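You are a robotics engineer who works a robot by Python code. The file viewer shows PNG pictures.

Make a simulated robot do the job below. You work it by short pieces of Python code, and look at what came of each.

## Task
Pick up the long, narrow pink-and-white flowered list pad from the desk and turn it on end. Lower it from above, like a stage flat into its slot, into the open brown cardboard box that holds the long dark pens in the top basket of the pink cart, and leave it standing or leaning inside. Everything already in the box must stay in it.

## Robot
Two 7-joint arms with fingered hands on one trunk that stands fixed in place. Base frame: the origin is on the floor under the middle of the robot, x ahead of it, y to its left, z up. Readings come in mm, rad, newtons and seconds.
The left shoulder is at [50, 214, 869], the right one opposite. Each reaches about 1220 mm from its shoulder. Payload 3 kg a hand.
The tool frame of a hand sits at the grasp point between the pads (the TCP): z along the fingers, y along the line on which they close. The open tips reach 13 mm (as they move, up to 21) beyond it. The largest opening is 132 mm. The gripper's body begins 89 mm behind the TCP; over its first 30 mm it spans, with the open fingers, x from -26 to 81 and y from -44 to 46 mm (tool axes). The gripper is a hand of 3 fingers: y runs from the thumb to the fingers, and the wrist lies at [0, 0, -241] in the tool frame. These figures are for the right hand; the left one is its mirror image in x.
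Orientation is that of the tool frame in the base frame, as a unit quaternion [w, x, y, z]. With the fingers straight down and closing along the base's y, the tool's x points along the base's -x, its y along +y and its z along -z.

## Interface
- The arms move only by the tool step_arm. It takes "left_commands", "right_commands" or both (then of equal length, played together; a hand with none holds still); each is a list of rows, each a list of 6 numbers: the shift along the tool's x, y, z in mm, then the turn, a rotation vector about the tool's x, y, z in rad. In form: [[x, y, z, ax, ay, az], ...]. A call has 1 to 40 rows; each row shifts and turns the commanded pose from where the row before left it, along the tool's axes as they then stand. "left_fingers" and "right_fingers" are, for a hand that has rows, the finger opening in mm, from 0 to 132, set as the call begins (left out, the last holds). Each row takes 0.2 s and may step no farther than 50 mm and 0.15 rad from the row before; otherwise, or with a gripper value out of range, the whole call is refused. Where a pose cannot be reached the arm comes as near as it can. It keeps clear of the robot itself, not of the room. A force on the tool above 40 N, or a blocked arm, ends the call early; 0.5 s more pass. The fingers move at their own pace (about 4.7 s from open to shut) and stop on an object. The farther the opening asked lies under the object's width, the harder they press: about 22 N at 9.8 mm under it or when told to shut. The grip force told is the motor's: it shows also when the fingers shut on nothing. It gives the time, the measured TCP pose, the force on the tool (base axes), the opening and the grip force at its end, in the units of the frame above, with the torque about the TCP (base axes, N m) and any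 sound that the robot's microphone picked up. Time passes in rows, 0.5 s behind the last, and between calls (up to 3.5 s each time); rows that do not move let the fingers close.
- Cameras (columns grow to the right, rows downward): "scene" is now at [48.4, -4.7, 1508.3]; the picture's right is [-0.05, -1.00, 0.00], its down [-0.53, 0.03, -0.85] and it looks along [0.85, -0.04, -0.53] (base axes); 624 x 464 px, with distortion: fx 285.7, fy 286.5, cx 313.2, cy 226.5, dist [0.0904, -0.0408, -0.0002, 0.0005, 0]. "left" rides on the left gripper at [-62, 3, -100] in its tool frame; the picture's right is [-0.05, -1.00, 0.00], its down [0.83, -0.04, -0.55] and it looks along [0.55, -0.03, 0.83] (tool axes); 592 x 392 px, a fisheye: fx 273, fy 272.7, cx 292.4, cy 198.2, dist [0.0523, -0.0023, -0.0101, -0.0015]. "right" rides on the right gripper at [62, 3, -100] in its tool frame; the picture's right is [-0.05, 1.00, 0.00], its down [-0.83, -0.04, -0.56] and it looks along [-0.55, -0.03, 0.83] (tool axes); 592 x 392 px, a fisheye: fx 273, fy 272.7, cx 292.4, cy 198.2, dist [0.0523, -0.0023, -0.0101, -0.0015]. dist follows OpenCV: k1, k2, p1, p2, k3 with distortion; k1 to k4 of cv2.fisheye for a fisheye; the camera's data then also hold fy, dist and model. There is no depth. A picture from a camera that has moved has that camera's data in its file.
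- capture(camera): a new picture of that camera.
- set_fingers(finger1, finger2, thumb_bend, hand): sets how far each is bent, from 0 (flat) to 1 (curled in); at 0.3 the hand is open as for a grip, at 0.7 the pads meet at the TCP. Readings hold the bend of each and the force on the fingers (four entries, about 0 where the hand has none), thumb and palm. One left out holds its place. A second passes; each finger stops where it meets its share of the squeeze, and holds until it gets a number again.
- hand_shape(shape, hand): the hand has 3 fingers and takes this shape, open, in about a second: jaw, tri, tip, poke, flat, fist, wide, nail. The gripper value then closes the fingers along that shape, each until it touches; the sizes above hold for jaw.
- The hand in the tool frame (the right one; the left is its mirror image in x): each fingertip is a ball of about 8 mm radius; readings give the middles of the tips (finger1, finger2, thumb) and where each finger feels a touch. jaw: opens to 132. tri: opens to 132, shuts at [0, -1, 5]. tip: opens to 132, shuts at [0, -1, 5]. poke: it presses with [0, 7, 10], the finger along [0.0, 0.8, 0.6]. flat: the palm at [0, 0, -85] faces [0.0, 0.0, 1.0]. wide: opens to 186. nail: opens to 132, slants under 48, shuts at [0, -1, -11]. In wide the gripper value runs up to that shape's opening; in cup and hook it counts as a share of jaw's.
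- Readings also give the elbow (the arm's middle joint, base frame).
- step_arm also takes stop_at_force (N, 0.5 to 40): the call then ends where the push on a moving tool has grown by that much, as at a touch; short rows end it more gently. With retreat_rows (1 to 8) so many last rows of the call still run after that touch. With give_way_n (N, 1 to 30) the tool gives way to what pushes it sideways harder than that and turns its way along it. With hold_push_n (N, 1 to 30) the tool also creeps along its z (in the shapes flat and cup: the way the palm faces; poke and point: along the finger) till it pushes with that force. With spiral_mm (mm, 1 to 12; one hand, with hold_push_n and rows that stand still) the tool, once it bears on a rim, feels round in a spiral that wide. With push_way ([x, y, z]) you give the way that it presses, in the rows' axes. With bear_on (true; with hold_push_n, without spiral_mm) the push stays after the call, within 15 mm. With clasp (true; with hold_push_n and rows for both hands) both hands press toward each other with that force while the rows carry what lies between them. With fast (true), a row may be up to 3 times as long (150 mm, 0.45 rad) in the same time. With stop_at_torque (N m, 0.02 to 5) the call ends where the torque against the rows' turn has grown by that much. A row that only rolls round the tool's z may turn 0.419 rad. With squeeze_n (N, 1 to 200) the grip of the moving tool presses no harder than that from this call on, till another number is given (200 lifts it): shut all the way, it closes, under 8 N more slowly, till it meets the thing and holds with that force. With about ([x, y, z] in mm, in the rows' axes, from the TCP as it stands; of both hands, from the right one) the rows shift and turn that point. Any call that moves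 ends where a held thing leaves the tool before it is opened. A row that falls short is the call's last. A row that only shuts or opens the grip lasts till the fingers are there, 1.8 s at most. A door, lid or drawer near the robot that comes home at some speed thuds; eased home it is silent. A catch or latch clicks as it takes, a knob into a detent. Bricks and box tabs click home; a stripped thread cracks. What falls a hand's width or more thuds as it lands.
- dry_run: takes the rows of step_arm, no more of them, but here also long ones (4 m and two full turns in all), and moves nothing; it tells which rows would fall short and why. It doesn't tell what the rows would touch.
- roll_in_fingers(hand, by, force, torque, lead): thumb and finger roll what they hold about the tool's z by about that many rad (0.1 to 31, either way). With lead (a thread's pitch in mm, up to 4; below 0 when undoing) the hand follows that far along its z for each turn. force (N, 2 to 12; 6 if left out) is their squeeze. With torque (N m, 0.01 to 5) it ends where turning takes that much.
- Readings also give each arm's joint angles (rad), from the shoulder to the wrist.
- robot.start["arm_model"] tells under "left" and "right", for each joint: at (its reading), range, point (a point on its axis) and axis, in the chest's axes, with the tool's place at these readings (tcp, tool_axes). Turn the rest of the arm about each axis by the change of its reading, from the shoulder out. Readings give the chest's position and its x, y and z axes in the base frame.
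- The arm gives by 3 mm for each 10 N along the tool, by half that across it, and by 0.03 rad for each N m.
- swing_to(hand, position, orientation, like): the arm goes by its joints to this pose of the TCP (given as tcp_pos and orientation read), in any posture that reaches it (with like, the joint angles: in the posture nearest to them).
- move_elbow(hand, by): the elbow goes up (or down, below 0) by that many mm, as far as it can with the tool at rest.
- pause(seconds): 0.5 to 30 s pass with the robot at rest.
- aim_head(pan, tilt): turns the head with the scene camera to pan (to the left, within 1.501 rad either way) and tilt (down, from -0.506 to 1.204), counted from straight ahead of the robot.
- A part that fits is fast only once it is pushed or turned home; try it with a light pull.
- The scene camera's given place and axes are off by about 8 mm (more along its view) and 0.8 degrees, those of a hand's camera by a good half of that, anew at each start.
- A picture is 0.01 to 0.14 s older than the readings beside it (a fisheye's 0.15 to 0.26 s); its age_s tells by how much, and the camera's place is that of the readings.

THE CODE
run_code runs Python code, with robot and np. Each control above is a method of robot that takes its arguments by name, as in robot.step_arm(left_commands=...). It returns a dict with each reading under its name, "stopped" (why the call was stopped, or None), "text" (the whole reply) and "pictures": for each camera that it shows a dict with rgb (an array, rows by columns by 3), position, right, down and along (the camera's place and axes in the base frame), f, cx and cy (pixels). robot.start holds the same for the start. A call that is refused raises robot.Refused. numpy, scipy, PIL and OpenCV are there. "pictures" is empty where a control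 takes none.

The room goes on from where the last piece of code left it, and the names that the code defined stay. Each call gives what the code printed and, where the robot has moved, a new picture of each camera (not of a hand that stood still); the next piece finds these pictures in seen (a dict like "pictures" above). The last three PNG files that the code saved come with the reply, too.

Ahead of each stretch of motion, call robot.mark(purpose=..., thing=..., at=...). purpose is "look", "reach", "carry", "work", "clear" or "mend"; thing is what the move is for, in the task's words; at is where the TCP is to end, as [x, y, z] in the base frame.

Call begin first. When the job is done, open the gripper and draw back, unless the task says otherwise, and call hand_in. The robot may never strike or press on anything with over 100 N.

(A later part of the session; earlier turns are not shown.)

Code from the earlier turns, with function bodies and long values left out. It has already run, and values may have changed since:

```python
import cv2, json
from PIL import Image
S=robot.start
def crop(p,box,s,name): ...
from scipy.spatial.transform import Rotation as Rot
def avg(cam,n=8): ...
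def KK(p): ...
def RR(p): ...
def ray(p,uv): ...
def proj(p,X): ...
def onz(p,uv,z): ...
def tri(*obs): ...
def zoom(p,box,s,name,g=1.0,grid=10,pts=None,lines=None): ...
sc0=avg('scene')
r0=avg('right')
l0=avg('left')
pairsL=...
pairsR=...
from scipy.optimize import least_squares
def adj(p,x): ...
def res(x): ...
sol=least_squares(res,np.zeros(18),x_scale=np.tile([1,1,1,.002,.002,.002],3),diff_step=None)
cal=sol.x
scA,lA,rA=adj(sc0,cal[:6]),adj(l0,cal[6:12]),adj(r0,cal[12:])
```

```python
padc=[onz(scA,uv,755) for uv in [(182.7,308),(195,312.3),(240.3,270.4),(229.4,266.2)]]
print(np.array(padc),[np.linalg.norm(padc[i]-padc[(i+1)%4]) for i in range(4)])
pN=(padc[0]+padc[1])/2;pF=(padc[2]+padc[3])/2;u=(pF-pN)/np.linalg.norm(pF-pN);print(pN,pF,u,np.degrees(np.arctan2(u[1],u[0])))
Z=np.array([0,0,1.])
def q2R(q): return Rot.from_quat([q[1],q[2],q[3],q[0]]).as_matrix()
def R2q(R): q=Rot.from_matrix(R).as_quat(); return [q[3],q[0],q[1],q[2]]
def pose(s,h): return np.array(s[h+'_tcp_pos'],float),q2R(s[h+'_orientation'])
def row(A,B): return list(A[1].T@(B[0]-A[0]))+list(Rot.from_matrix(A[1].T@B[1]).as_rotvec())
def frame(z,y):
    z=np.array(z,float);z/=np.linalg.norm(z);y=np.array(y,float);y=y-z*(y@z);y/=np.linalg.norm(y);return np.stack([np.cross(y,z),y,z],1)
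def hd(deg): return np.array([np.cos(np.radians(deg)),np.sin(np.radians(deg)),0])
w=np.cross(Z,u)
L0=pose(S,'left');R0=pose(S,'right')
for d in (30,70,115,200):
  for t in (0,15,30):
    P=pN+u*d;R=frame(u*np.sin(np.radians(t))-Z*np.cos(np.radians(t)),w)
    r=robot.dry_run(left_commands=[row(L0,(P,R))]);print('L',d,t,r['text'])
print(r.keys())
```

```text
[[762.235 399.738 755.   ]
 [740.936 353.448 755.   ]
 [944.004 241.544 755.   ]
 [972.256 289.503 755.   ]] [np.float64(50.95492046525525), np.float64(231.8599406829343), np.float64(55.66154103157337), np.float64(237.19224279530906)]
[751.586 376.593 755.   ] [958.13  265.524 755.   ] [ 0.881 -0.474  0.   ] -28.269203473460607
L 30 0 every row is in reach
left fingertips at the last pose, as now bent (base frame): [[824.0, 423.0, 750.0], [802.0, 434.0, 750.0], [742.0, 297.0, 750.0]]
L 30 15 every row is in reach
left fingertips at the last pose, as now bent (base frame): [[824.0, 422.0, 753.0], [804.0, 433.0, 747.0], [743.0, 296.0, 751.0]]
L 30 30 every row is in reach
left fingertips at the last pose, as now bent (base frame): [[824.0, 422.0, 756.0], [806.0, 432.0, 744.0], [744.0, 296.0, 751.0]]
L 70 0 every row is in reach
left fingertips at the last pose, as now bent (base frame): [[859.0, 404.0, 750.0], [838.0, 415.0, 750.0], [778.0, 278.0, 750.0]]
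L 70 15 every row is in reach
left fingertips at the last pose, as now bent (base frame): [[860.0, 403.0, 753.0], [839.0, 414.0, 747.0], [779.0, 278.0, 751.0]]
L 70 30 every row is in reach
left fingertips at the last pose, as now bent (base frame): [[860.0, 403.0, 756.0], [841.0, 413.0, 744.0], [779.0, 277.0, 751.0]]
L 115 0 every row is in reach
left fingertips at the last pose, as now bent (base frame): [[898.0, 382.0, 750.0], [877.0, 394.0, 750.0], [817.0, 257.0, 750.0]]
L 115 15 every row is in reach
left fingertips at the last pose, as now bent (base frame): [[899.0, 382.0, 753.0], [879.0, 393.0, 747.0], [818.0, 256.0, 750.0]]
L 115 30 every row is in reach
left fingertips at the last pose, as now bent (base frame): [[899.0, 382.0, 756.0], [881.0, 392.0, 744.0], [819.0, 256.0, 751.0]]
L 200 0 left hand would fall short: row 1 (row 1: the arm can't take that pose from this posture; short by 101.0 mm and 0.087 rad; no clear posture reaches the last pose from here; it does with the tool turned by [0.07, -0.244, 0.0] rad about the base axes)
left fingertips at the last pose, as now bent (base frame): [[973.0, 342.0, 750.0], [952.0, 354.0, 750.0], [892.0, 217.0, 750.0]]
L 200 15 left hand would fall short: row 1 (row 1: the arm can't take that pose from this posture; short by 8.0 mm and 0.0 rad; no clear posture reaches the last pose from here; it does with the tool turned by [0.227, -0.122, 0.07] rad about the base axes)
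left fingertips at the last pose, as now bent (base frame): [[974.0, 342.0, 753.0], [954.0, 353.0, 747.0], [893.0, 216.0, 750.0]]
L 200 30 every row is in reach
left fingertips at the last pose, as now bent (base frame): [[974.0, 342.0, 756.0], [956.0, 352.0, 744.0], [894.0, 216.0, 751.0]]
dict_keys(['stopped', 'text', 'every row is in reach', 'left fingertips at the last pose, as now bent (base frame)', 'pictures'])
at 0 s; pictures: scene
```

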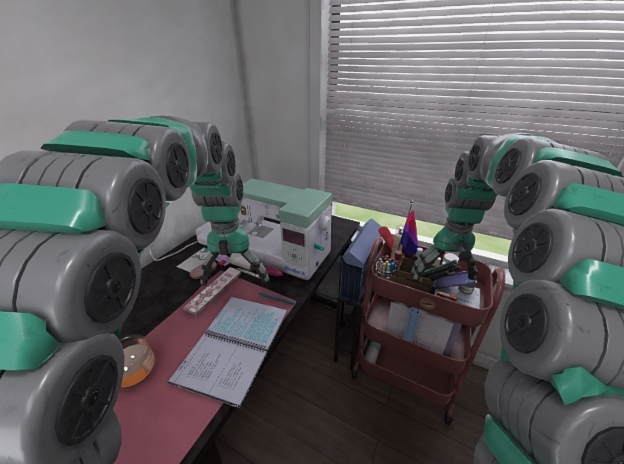

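```python
def short(r): return r['text'].split('\n')[0][-260:]
def zdir(yaw,down): return hd(yaw)*np.cos(np.radians(down))-Z*np.sin(np.radians(down))
for d in (30,70):
  for down in (90,70,55,40):
    P=pN+u*d;R=frame(zdir(-28,down),w)
    print('R pad',d,down,short(robot.dry_run(right_commands=[row(R0,(P,R))])))
for zz in (840,1000):
    P=np.array([935,-490,zz]);R=frame(zdir(-35,10),hd(55))
    print('L box',zz,short(robot.dry_run(left_commands=[row(L0,(P,R))])))
for zz in (840,1000):
  for down in (0,20,40,60,75,90):
   for sg in (1,-1):
    P=np.array([935,-490,zz]);R=frame(zdir(-28,down),sg*hd(62))
    print('R box',zz,down,sg,short(robot.dry_run(right_commands=[row(R0,(P,R))])))
```

```text
R pad 30 90 right hand would fall short: row 1 (row 1: the arm would meet the other arm; short by 258.0 mm and 0.14 rad; no clear posture reaches the last pose from here)
R pad 30 70 right hand would fall short: row 1 (row 1: the arm would meet the other arm; short by 323.0 mm and 0.227 rad; no clear posture reaches the last pose from here; it does with the tool turned by [0.14, -0.489, 0.122] rad about the base axes)
R pad 30 55 right hand would fall short: row 1 (row 1: the arm would meet the other arm; short by 358.0 mm and 0.314 rad; no clear posture reaches the last pose from here; it does with the tool turned by [0.192, -0.105, 0.157] rad about the base axes)
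R pad 30 40 right hand would fall short: row 1 (row 1: the arm would meet the other arm; short by 381.0 mm and 0.454 rad; no clear posture reaches the last pose from here; it does with the tool turned by [0.14, -0.087, 0.192] rad about the base axes)
R pad 70 90 right hand would fall short: row 1 (row 1: the arm would meet the other arm; short by 229.0 mm and 0.122 rad; no clear posture reaches the last pose from here)
R pad 70 70 right hand would fall short: row 1 (row 1: the arm would meet the other arm; short by 296.0 mm and 0.209 rad; no clear posture reaches the last pose from here; it does with the tool turned by [0.14, -0.489, 0.122] rad about the base axes)
R pad 70 55 right hand would fall short: row 1 (row 1: the arm would meet the other arm; short by 334.0 mm and 0.314 rad; no clear posture reaches the last pose from here; it does with the tool turned by [0.087, -0.471, 0.209] rad about the base axes)
R pad 70 40 right hand would fall short: row 1 (row 1: the arm would meet the other arm; short by 364.0 mm and 0.436 rad; no clear posture reaches the last pose from here; it does with the tool turned by [0.14, -0.087, 0.192] rad about the base axes)
L box 840 left hand would fall short: row 1 (row 1: the arm can't take that pose from this posture; short by 58.0 mm and 0.105 rad; no clear posture reaches the last pose from here)
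L box 1000 left hand would fall short: row 1 (row 1: the arm can't take that pose from this posture; short by 53.0 mm and 0.122 rad; no clear posture reaches the last pose from here)
R box 840 0 1 every row is in reach
R box 840 0 -1 every row is in reach
R box 840 20 1 every row is in reach
R box 840 20 -1 every row is in reach
R box 840 40 1 every row is in reach
R box 840 40 -1 right hand would fall short: row 1 (row 1: joint 7 at its end (1 is at the shoulder); short by 76.0 mm and 0.593 rad; another posture of the arm reaches the last pose)
R box 840 60 1 every row is in reach
R box 840 60 -1 right hand would fall short: row 1 (row 1: joint 7 at its end (1 is at the shoulder); short by 145.0 mm and 1.152 rad; another posture of the arm reaches the last pose)
R box 840 75 1 right hand would fall short: row 1 (row 1: the arm can't take that pose from this posture; short by 75.0 mm and 0.105 rad; no clear posture reaches the last pose from here; it does with the tool turned by [0.07, -0.244, 0.052] rad about the base axes)
R box 840 75 -1 right hand would fall short: row 1 (row 1: joint 7 at its end (1 is at the shoulder); short by 161.0 mm and 1.274 rad; no clear posture reaches the last pose from here; it does with the tool turned by [0.07, -0.244, 0.052] rad about the base axes)
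R box 840 90 1 right hand would fall short: row 1 (row 1: joint 6 at its end (1 is at the shoulder); short by 152.0 mm and 0.175 rad; no clear posture reaches the last pose from here; it does with the tool turned by [-0.244, -0.454, 0.0] rad about the base axes)
R box 840 90 -1 right hand would fall short: row 1 (row 1: joint 6, 7 at its end (1 is at the shoulder); short by 172.0 mm and 1.361 rad; no clear posture reaches the last pose from here; it does with the tool turned by [-0.244, -0.454, 0.0] rad about the base axes)
R box 1000 0 1 every row is in reach
R box 1000 0 -1 every row is in reach
R box 1000 20 1 every row is in reach
R box 1000 20 -1 every row is in reach
R box 1000 40 1 every row is in reach
R box 1000 40 -1 right hand would fall short: row 1 (row 1: joint 7 at its end (1 is at the shoulder); short by 113.0 mm and 0.995 rad; another posture of the arm reaches the last pose)
R box 1000 60 1 right hand would fall short: row 1 (row 1: the arm can't take that pose from this posture; short by 20.0 mm and 0.035 rad; no clear posture reaches the last pose from here; it does with the tool turned by [0.192, -0.105, 0.122] rad about the base axes)
R box 1000 60 -1 right hand would fall short: row 1 (row 1: joint 7 at its end (1 is at the shoulder); short by 141.0 mm and 1.239 rad; no clear posture reaches the last pose from here; it does with the tool turned by [0.192, -0.105, 0.122] rad about the base axes)
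R box 1000 75 1 right hand would fall short: row 1 (row 1: joint 6 at its end (1 is at the shoulder); short by 117.0 mm and 0.175 rad; no clear posture reaches the last pose from here; it does with the tool turned by [0.14, -0.489, 0.087] rad about the base axes)
R box 1000 75 -1 right hand would fall short: row 1 (row 1: joint 6, 7 at its end (1 is at the shoulder); short by 154.0 mm and 1.344 rad; no clear posture reaches the last pose from here; it does with the tool turned by [0.14, -0.489, 0.087] rad about the base axes)
R box 1000 90 1 right hand would fall short: row 1 (row 1: joint 6 at its end (1 is at the shoulder); short by 171.0 mm and 0.227 rad; no clear posture reaches the last pose from here)
R box 1000 90 -1 right hand would fall short: row 1 (row 1: joint 6, 7 at its end (1 is at the shoulder); short by 170.0 mm and 1.518 rad; no clear posture reaches the last pose from here)
at 0 s; pictures: scene
```

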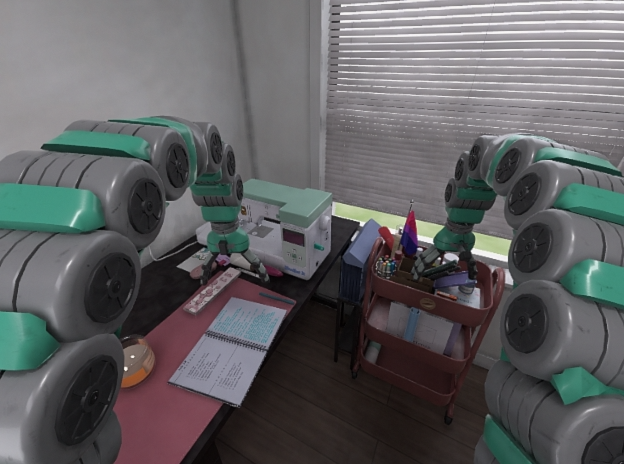

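```python
for n,a,b in [('flag tip',(408.5,255.5),(283,293)),('hoist low',(400,242),(311,316)),('b/p',(403,230),(308.5,347.5)),('p/p',(405.7,221.5),(306,365)),('fly',(416.5,246.5),(269,312))]:
    print(n,tri((scA,a),(rA,b)))
from scipy.interpolate import CubicSpline, PchipInterpolator
def ori(yaw,down,roll=0): return frame(zdir(yaw,down),hd(yaw+90))@Rot.from_rotvec([0,0,np.radians(roll)]).as_matrix()
def plan(cur,wps,n,ts=None,ramp=.2):
    # wps: rows of x,y,z,yaw,down,roll; the first is the nominal present pose
    W=np.array(wps,float);ts=np.linspace(0,1,len(W)) if ts is None else ts
    f=PchipInterpolator(ts,W)
    t=(np.arange(n)+.5)/n;v=np.minimum(1,np.minimum(t,1-t)/ramp+.15);s=np.cumsum(v)/v.sum()
    dP=cur[0]-W[0,:3];dR=Rot.from_matrix(ori(*W[0,3:]).T@cur[1]).as_rotvec()
    ps=[cur]+[(f(x)[:3]+dP*(1-x),ori(*f(x)[3:])@Rot.from_rotvec(dR*(1-x)).as_matrix()) for x in np.clip(s,0,1)]
    rows=[row(ps[i],ps[i+1]) for i in range(n)];A=np.array(rows)
    print('max step',np.linalg.norm(A[:,:3],axis=1).max().round(1),np.linalg.norm(A[:,3:],axis=1).max().round(3),'start off',dP,dR)
    return [[float(x) for x in r] for r in rows]
G=pN+u*98;print(G)
Lw=[G[0],G[1],835,-28.3,90,0];Rw=[872,-428,950,-24,58,180]
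lr=plan(L0,[[*L0[0],-4.8,90,0],[770,285,945,-20,90,0],Lw],30,[0,.6,1])
rr=plan(R0,[[*R0[0],-4.8,90,0],Rw],30)
print(robot.dry_run(left_commands=lr,right_commands=rr)['text'])
```

```text
flag tip (array([1026.598, -463.474,  743.955]), [1.8, 1.8])
hoist low (array([1010.159, -408.707,  820.81 ]), [4.0, 4.0])
b/p (array([1022.493, -416.169,  874.453]), [1.4, 1.4])
p/p (array([1033.586, -423.725,  904.983]), [4.2, 4.2])
fly (array([1028.057, -490.061,  788.638]), [0.9, 0.9])
[837.897 330.179 755.   ]
max step 15.5 0.018 start off [0. 0. 0.] [ 0.002 -0.     0.   ]
max step 9.3 0.137 start off [0. 0. 0.] [ 0.002 -0.     0.   ]
every row is in reach
left fingertips at the last pose, as now bent (base frame): [[883.0, 390.0, 830.0], [862.0, 401.0, 830.0], [802.0, 265.0, 831.0]]
right fingertips at the last pose, as now bent (base frame): [[853.0, -500.0, 952.0], [834.0, -492.0, 939.0], [904.0, -360.0, 947.0]]
at 0 s; pictures: scene
```

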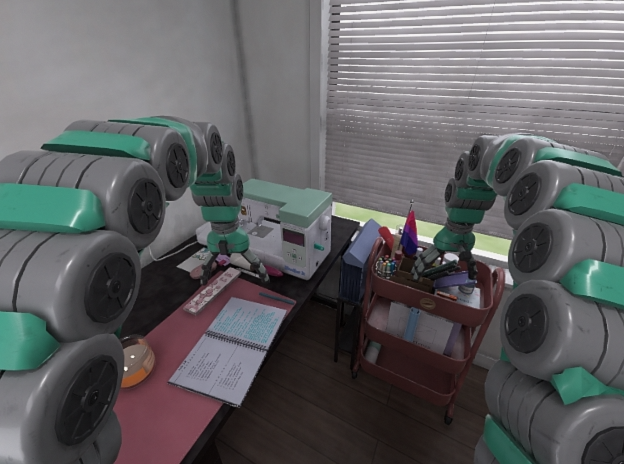

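```python
robot.mark(purpose='look',thing='inside of the open brown cardboard box with the long dark pens',at=Rw[:3])
st=robot.step_arm(right_commands=rr);print(st['text'])
r1=avg('right');sc1=avg('scene')
zoom(r1,(200,70,420,250),6,'a.png',.5)
```

```text
clock: 6.4
left_tcp_pos: [609.6, 160.8, 1024.9]
left_orientation: [0.0, 0.042, 0.999, -0.001]
left_wrist_force: [-0.8, 0.3, 0.0]
left_ft_torque: [0.01, 0.02, 0.0]
left_width: 131.9
left_finger_force: 0.1
left_shape: jaw
left_bend: [0.3, 0.3, 0.3]
left_finger forces: [0.1, 0.1, 0.1, 0.0, 0.1, 0.1]
left_fingertips: [[-11.6, 73.9, 5.3], [11.8, 74.4, 4.9], [0.0, -74.7, 4.3]]
left_joint angles: [-0.049, 0.15, -0.037, 0.325, 0.068, 0.463, 1.555]
left_elbow: [376.4, 175.2, 1404.4]
right_tcp_pos: [871.4, -427.4, 949.1]
right_orientation: [0.057, 0.94, -0.202, 0.269]
right_wrist_force: [1.0, -0.1, 0.4]
right_ft_torque: [-0.01, -0.01, -0.02]
right_width: 131.7
right_finger_force: 0.1
right_shape: jaw
right_bend: [0.3, 0.3, 0.3]
right_finger forces: [0.0, 0.1, 0.0, 0.1, 0.0, 0.0]
right_fingertips: [[11.7, 73.6, 5.4], [-11.8, 73.4, 4.2], [0.3, -75.3, 3.6]]
right_joint angles: [0.389, 0.304, -0.129, 0.215, 0.016, 0.271, 1.847]
right_elbow: [502.9, -307.6, 1271.2]
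right joints allow a turn about the tool's z of: [1.047, -4.712]
chest position: [-0.1, -0.6, 953.2]
chest axes: [[1.0, 0.0, 0.0], [0.0, 1.0, 0.0], [0.0, 0.0, 1.0]]
head pan, tilt: [-0.049, 0.555]
at 6 s; pictures: scene, right, a.png
```

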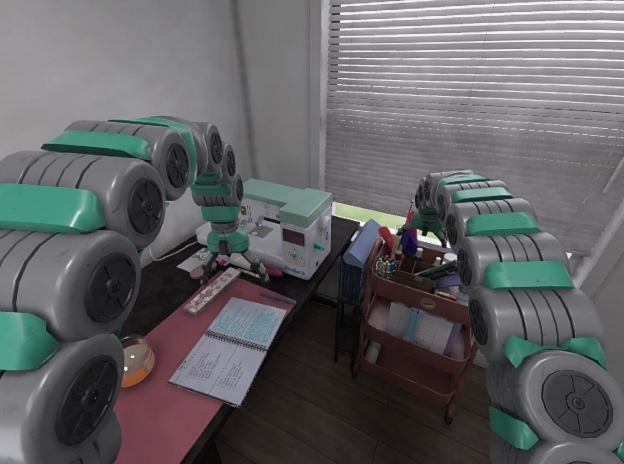

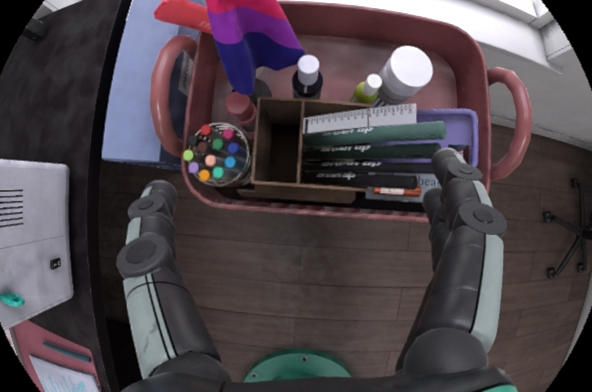

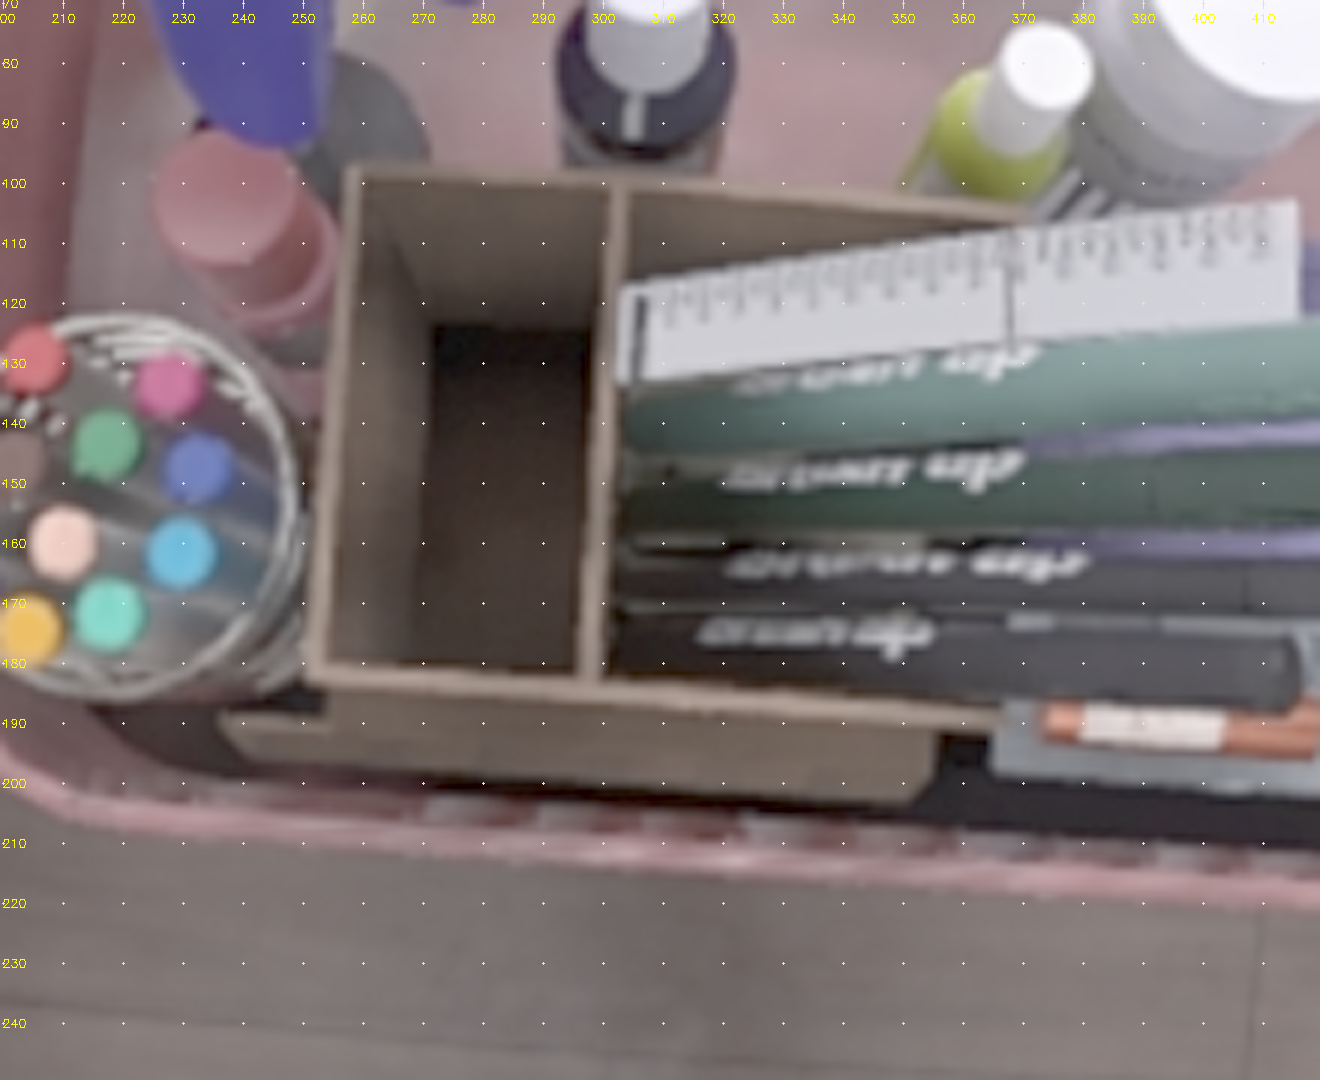

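```python
pairs1={'box NL':(252.3,181.7),'box FL':(258,98.3),'pinkcap':(237,102.5),'smallcap':(374,80.3),'redmark':(205.2,129.3),'bluemark':(229.7,161.5),'mint':(217.6,171.7),'orange':(204,174.5),'shortpen':(414,181.5),'orangeL':(373,189.7)}
div=[((293,249.3),(297.8,183.6)),((274.5,281.5),(302.7,100))]
def res(x):
    s,l,r,q=adj(sc0,x[:6]),adj(l0,x[6:12]),adj(r0,x[12:]),adj(r1,x[12:]);o=[];zs=[];zb=[]
    obs=[(n,[(s,a),(l,b)]) for n,a,b in pairsL]+[(n,[(s,a),(r,b)]+([(q,pairs1[n])] if n in pairs1 else [])) for n,a,b in pairsR]+[('div%d'%i,[(r,a),(q,b)]) for i,(a,b) in enumerate(div)]
    res.X={}
    for n,ob in obs:
        X=tri(*ob)[0];res.X[n]=X
        for p,uv in ob: o+=list(np.cross(X-p['position'],ray(p,uv))/1.5)
        if n[:2] in('nb','sp','li'): zs.append(X[2])
        if n in('box NL','box FL','div0','div1'): zb.append(X[2])
    o+=list((np.array(zs)-np.mean(zs))/2)+list((np.array(zb)-np.mean(zb))/1.5)
    sg=np.r_[5,5,8,[.009]*3,3,3,4,[.005]*3,3,3,4,[.005]*3]
    return np.r_[o,x/sg]
sol=least_squares(res,cal,x_scale=np.tile([1,1,1,.002,.002,.002],3),loss='soft_l1');cal=sol.x;print(cal);res(cal)
for n,X in res.X.items(): print(n,X)
BX=dict(res.X)
scA,lA,rA,r1A=adj(sc0,cal[:6]),adj(l0,cal[6:12]),adj(r0,cal[12:]),adj(r1,cal[12:])
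slot=np.array([BX[k] for k in('box NL','box FL','div1','div0')]);sC=slot.mean(0);sa=(slot[1]-slot[0]+slot[2]-slot[3])/2
print('slot',sC,np.linalg.norm(sa),np.degrees(np.arctan2(sa[1],sa[0])),np.linalg.norm(slot[0]-slot[3]),np.linalg.norm(slot[1]-slot[2]))
for z in range(600,700,10): print(z,onz(r1A,(271.3,123.5),z))
print('flag near',tri((rA,(311,316)),(r1A,(246,94))),tri((scA,(400,242)),(r1A,(246,94))))
zoom(sc1,(365,190,485,320),9,'a.png',.55)
zoom(r1,(140,0,340,130),6,'b.png',.6)
```

```text
[ 0.632  0.545  2.498 -0.     0.001 -0.002  0.235 -0.906 -3.503  0.001
 -0.    -0.001 -4.151 -4.406 -1.937 -0.002 -0.003 -0.002]
nb NL [519.448 355.685 746.431]
nb NR [446.819 156.824 747.341]
spineL [664.315 301.545 746.988]
spineR [591.916 101.613 747.18 ]
pad NR top [742.017 354.799 751.31 ]
line [478.676 240.819 746.578]
box NL [ 908.036 -381.602  765.983]
box FL [ 994.636 -429.215  760.042]
box NR [ 845.972 -495.765  765.113]
logo [ 815.043 -478.253  676.01 ]
pinkcap [ 991.597 -406.558  787.325]
greycap [ 995.554 -492.272  797.669]
whitebig [ 940.655 -597.56   796.089]
smallcap [ 946.958 -552.878  787.114]
redmark [ 987.907 -359.012  771.137]
bluemark [ 939.443 -369.711  772.497]
mint [ 935.775 -352.096  771.734]
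orange [ 940.914 -335.763  769.933]
greenpen [ 903.512 -594.837  803.381]
darkpen [ 838.543 -570.22   831.019]
shortpen [ 833.152 -531.124  811.301]
orangeL [ 832.807 -513.03   716.488]
orangeR [ 804.309 -572.586  712.807]
bluebox [1315.213 -367.054  762.899]
nbFR [740.704  52.237 746.444]
matcorner [785.801  18.523 740.377]
pad FR top [941.282 239.147 755.133]
pad FL top [970.816 287.733 755.077]
tealL [824.124 154.4   748.652]
tealR [769.793  27.088 746.587]
div0 [ 883.043 -427.486  766.303]
div1 [ 967.751 -474.993  761.161]
slot [ 938.366 -428.324  763.372] 98.12903298394615 -29.041692348505386 52.25024839650324 53.10049438626218
600 [1002.173 -431.701  600.   ]
610 [ 999.493 -431.623  610.   ]
620 [ 996.813 -431.546  620.   ]
630 [ 994.134 -431.468  630.   ]
640 [ 991.454 -431.391  640.   ]
650 [ 988.775 -431.313  650.   ]
660 [ 986.095 -431.236  660.   ]
670 [ 983.415 -431.158  670.   ]
680 [ 980.736 -431.08   680.   ]
690 [ 978.056 -431.003  690.   ]
flag near (array([ 975.039, -416.174,  836.445]), [5.7, 5.7]) (array([ 980.416, -412.36 ,  838.885]), [11.5, 11.5])
at 6 s; pictures: a.png, b.png
```

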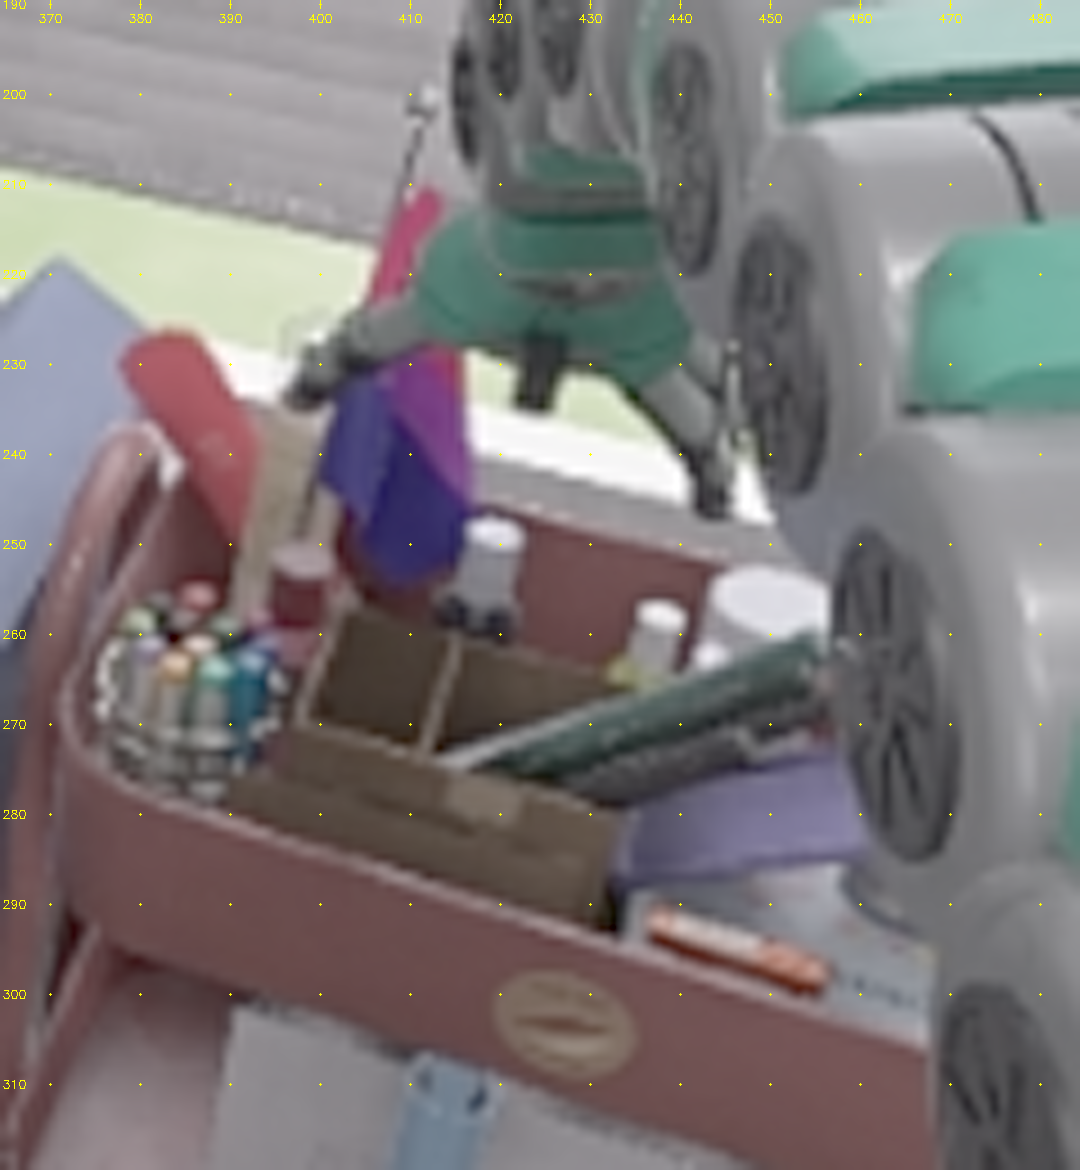

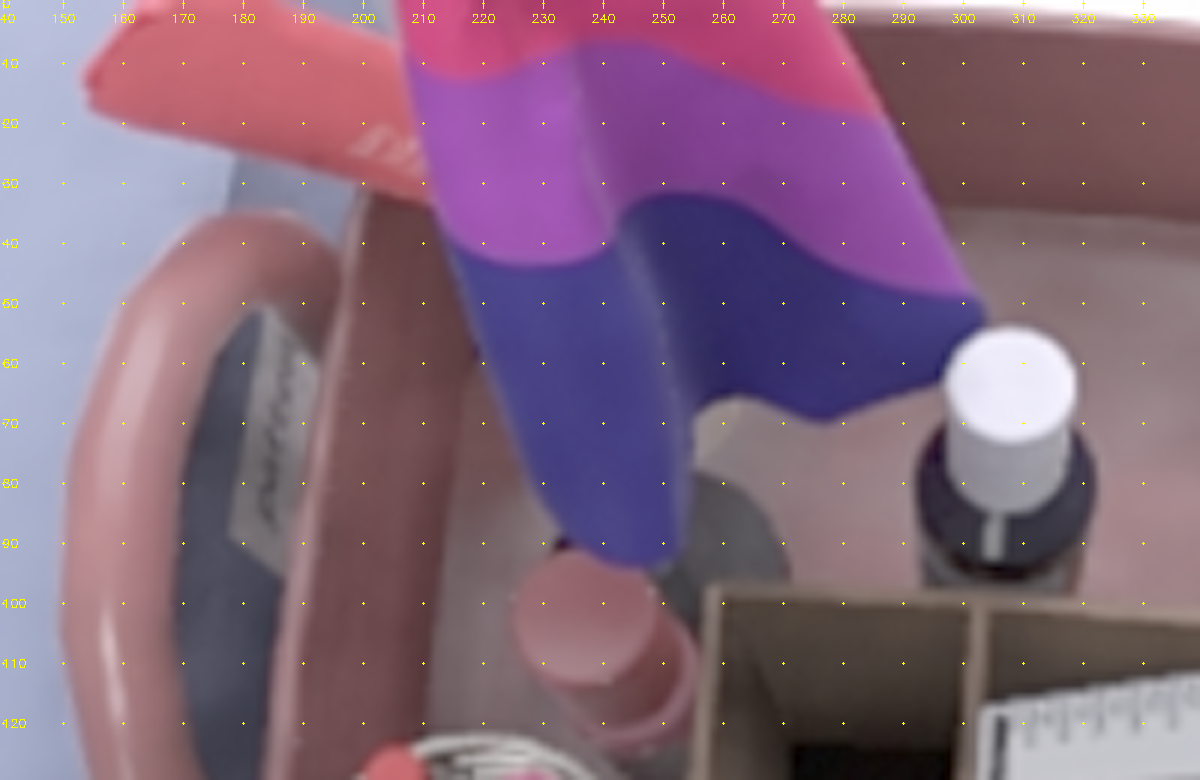

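```python
robot.mark(purpose='reach',thing='pink-and-white flowered list pad',at=[float(x) for x in Lw[:3]])
lr=plan(L0,[[*L0[0],-4.8,90,0],[770,285,945,-20,90,0],Lw],16,[0,.6,1])
st=robot.step_arm(left_commands=lr,left_fingers=88)
def show(s,h):
    print('stopped',s['stopped'])
    for k in s:
        if k.startswith(h) or 'sound' in k or 'hear' in k: print(k,s[k])
show(st,'left')
l1=avg('left');sc2=avg('scene')
zoom(l1,(170,0,420,300),4,'a.png',.7,20)
zoom(sc2,(165,230,265,330),10,'b.png',.7)
```

```text
max step 28.5 0.034 start off [0. 0. 0.] [ 0.002 -0.     0.   ]
stopped None
left_tcp_pos [838.3, 330.0, 832.1]
left_orientation [-0.001, 0.244, 0.97, -0.001]
left_wrist_force [-0.1, 0.4, -0.4]
left_ft_torque [0.0, -0.02, -0.01]
left_width 87.9
left_finger_force 0.1
left_shape jaw
left_bend [0.44, 0.44, 0.44]
left_finger forces [0.1, 0.0, 0.0, 0.0, 0.1, 0.0]
left_fingertips [[-11.4, 51.9, 5.9], [11.9, 50.4, 5.9], [0.5, -52.6, 3.5]]
left_joint angles [0.101, 0.485, 0.031, -0.031, -0.007, 0.606, 0.913]
left_elbow [592.8, 288.9, 1128.6]
left joints allow a turn about the tool's z of [4.014, -2.094]
at 10 s; pictures: scene, left, a.png, b.png
```

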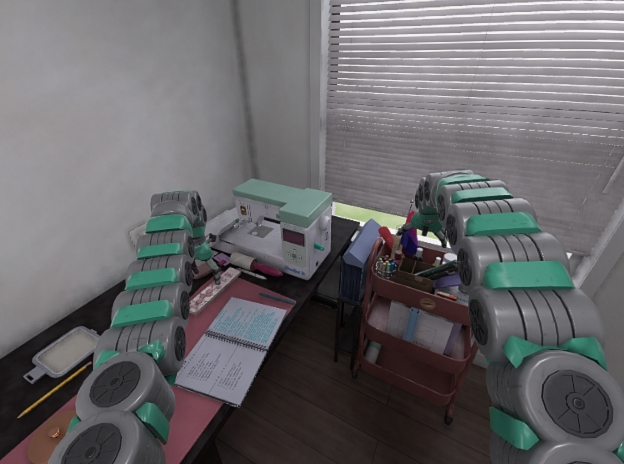

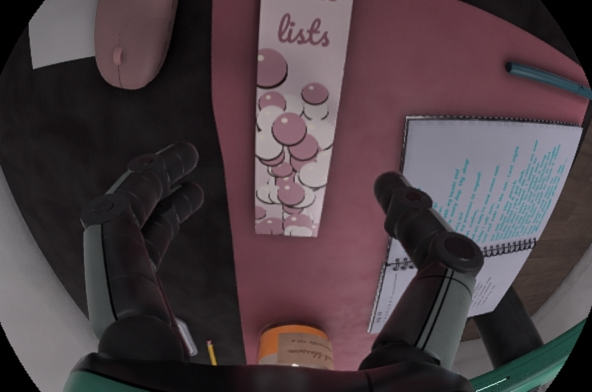

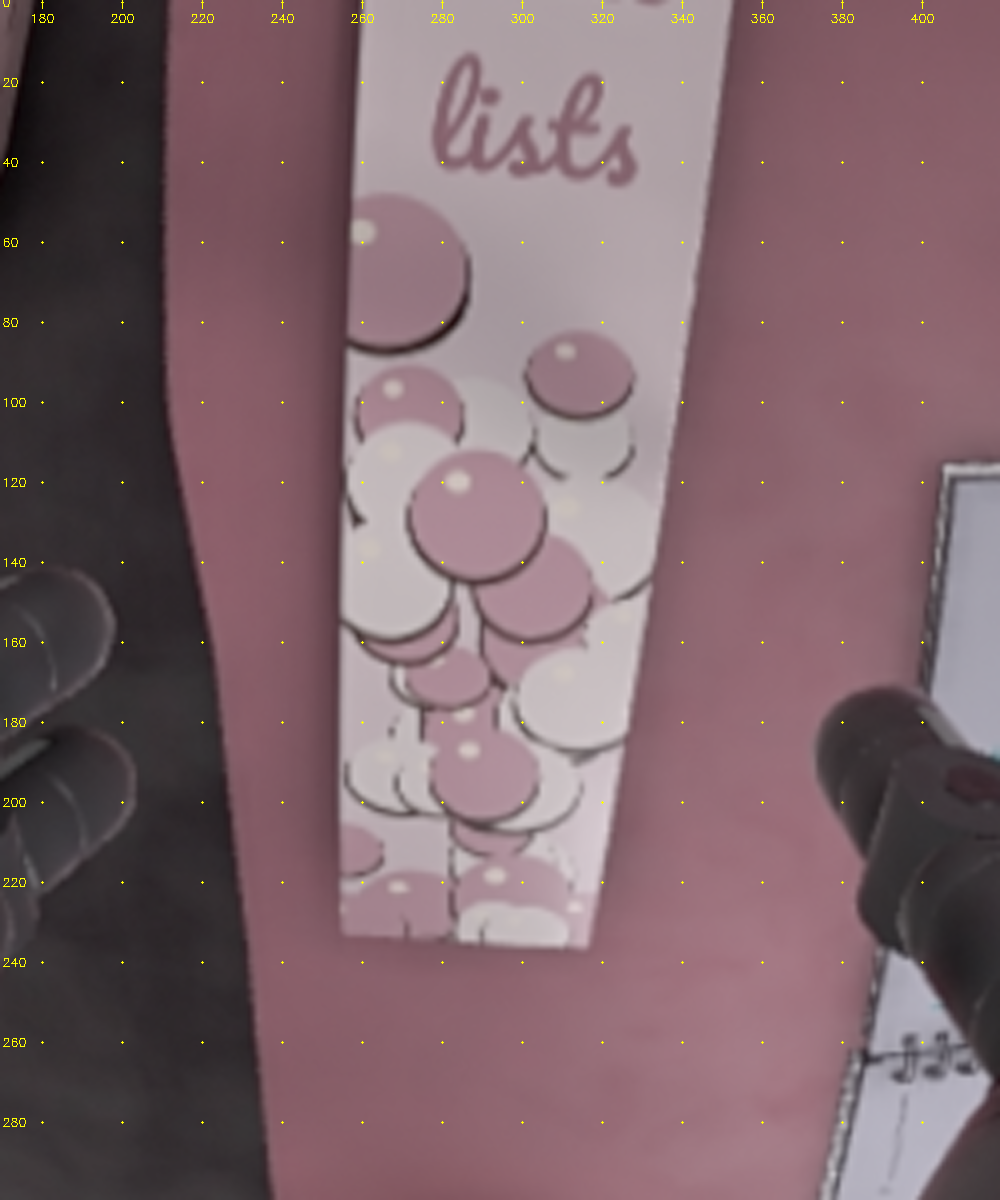

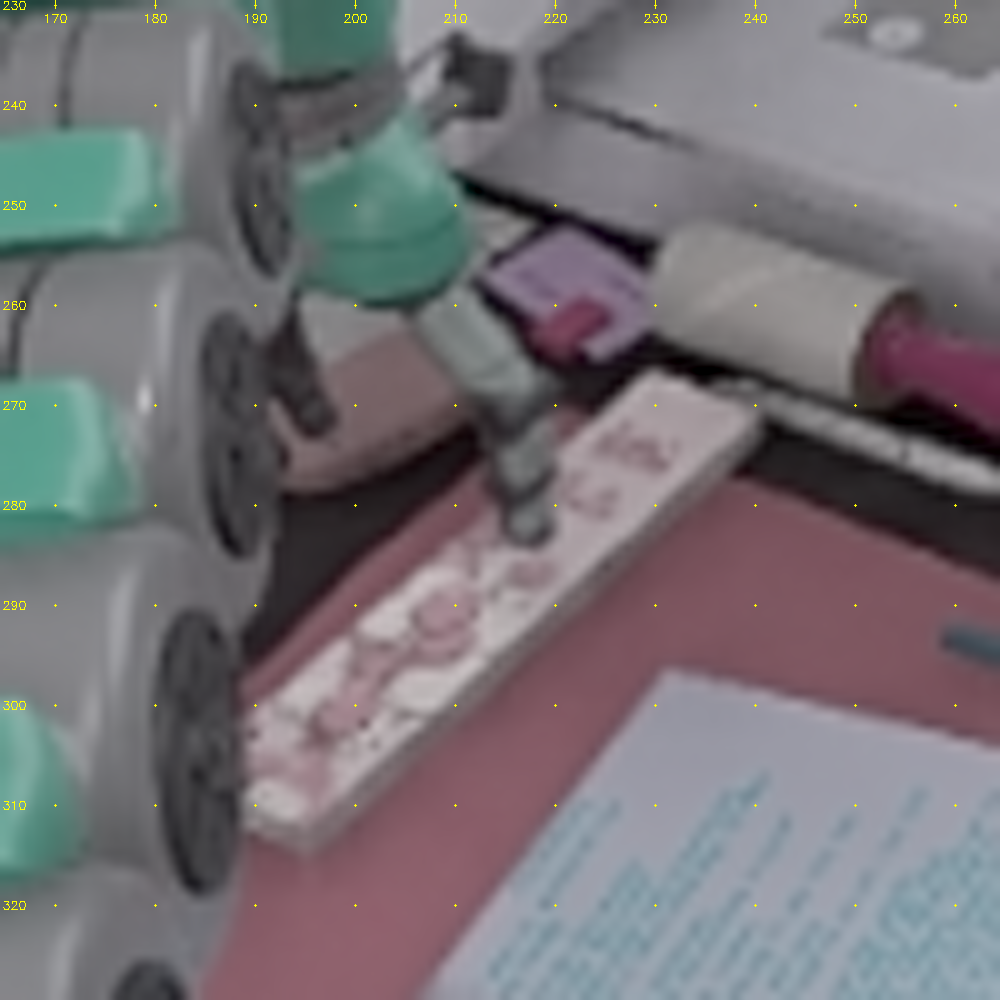

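```python
now=robot.capture(camera='left');print(now.keys());print(now.get('left_tcp_pos'),l1['position'])
l1A=adj(l1,cal[6:12])
for nm,(A,B,C) in {'raw':(sc0,l0,l1),'adj':(scA,lA,l1A)}.items():
    print(nm)
    print('NR',tri((A,(195,312.3)),(B,(143.5,4.5)),(C,(316.5,236.3))))
    print('NL',tri((A,(182.7,308)),(C,(254.7,233))))
    print('ball',tri((A,(217.3,286.7)),(C,(314.3,93))))
    print('ball2',tri((A,(208.8,290.7)),(C,(289,128.5))))
    print('nbFL',tri((A,(231,296.3)),(C,(405.5,115.5))))
    print('nbNL',tri((A,(167.5,380.3)),(B,(172,150)),(C,(368.5,332))))
    for z in (752,756):
        E=np.array([onz(C,uv,z) for uv in [(254.7,233),(255.5,120),(259.5,1),(316.5,236.3),(336.5,120),(352.7,1)]])
        print(z,((E-G)@u).round(1),((E-G)@w).round(1))
zoom(l0,(115,0,165,20),20,'a.png',.7,5)
zoom(r0,(560,180,592,240),16,'b.png',.7,5)
```

```text
dict_keys(['stopped', 'text', 'taken', 'pictures'])
None [893.6 304.6 931. ]
raw
NR (array([739.391, 354.153, 753.85 ]), [2.1, 1.6, 1.0])
NL (array([764.637, 402.894, 751.335]), [1.2, 1.2])
ball (array([853.902, 308.785, 758.062]), [1.5, 1.5])
ball2 (array([837.959, 334.76 , 755.077]), [2.1, 2.1])
nbFL (array([811.906, 253.594, 748.508]), [0.4, 0.4])
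nbNL (array([518.672, 358.681, 743.34 ]), [3.8, 4.2, 2.1])
752 [-97.4   3.6  81.1 -98.5   6.5  85.1] [ 28.2  25.5  23.9 -26.  -29.5 -31.7]
756 [-93.8   4.9  80.6 -94.9   7.7  84.5] [ 27.7  25.   23.4 -25.4 -28.8 -30.9]
adj
NR (array([741.095, 353.003, 753.777]), [0.8, 1.1, 0.4])
NL (array([765.346, 401.275, 750.179]), [0.6, 0.6])
ball (array([855.497, 306.841, 755.223]), [0.8, 0.8])
ball2 (array([839.293, 333.087, 752.57 ]), [1.1, 1.1])
nbFL (array([812.71 , 250.841, 746.659]), [0.2, 0.2])
nbNL (array([519.98 , 357.301, 743.587]), [1.4, 2.0, 1.3])
752 [-96.5   5.7  84.3 -97.6   8.7  88.3] [ 28.5  25.7  24.2 -26.4 -29.9 -32.1]
756 [-92.9   7.   83.8 -94.    9.9  87.7] [ 28.   25.3  23.7 -25.8 -29.2 -31.3]
at 10 s; pictures: a.png, b.png
```

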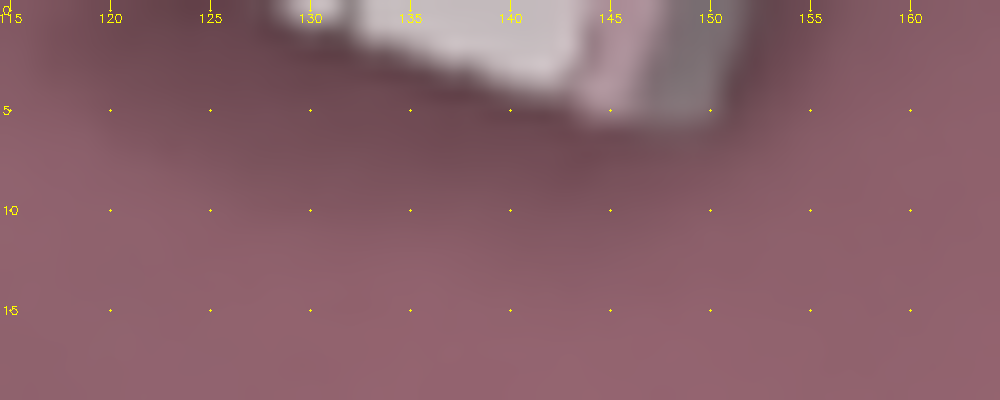

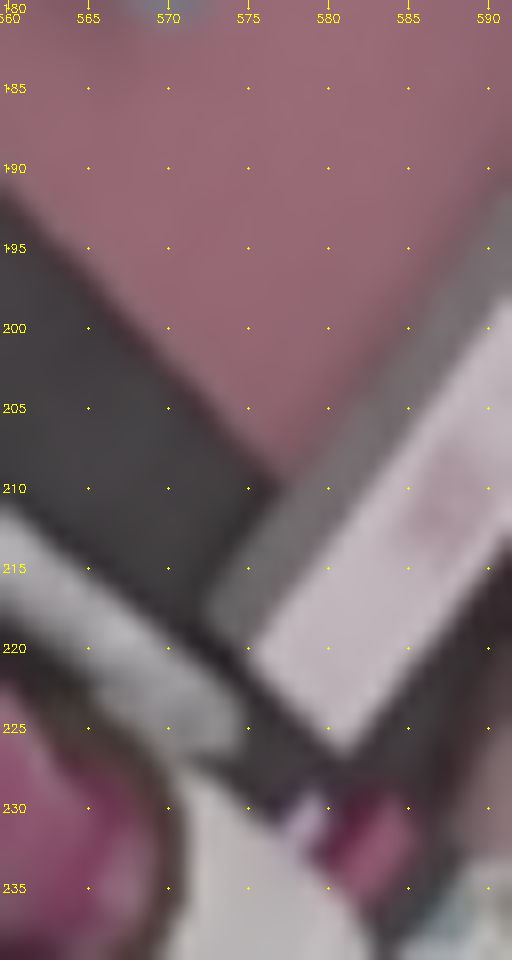

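```python
G2=G-2*w+5*u
robot.mark(purpose='reach',thing='pink-and-white flowered list pad',at=[float(G2[0]),float(G2[1]),754])
Lc=(np.array(Lw[:3]),ori(*Lw[3:]))
Lw2=[G2[0],G2[1],765,-29.8,90,0]
st=robot.step_arm(left_commands=plan(Lc,[Lw,Lw2],7,ramp=.35),left_fingers=72);show(st,'left')
st=robot.step_arm(left_commands=[[0,0,1,0,0,0]]*18,stop_at_force=2.0);show(st,'left')
```

```text
max step 13.4 0.005 start off [0. 0. 0.] [0. 0. 0.]
stopped None
left_tcp_pos [839.9, 327.3, 765.7]
left_orientation [0.001, 0.258, 0.966, 0.005]
left_wrist_force [1.4, -0.6, 4.1]
left_ft_torque [0.05, -0.02, -0.04]
left_width 72.0
left_finger_force 0.0
left_shape jaw
left_bend [0.48, 0.49, 0.48]
left_finger forces [0.5, 2.8, 0.0, 0.1, 1.5, 0.1]
left_fingertips [[-11.5, 44.6, 5.3], [11.5, 43.2, 4.8], [-0.1, -45.5, 3.7]]
left_touch [[-12.5, 45.2, 14.3], [10.6, 45.4, 13.6], [0.4, -51.7, 12.8]]
left_joint angles [0.094, 0.489, 0.031, 0.017, -0.016, 0.534, 0.894]
left_elbow [597.8, 287.9, 1102.4]
left joints allow a turn about the tool's z of [4.014, -2.094]
stopped stopped in row 3 (left hand): the force on the tool changed by as much as was asked; the commanded pose now lies on the row's line, as far along as the tool got
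left_tcp_pos [840.4, 327.2, 765.8]
left_orientation [0.001, 0.256, 0.967, 0.004]
left_wrist_force [-0.5, -0.3, 1.0]
left_ft_torque [0.05, -0.04, -0.04]
left_width 71.5
left_finger_force 0.0
left_shape jaw
left_bend [0.48, 0.48, 0.48]
left_finger forces [0.8, 0.0, 0.0, 0.0, 0.0, 0.0]
left_fingertips [[-11.5, 44.6, 5.3], [11.8, 44.2, 5.2], [-0.1, -45.5, 3.7]]
left_touch [[-11.6, 45.1, 14.7], None, None]
left_joint angles [0.094, 0.49, 0.031, 0.012, -0.012, 0.538, 0.894]
left_elbow [597.4, 283.6, 1103.2]
left joints allow a turn about the tool's z of [4.014, -2.094]
at 13 s; pictures: scene, left
```

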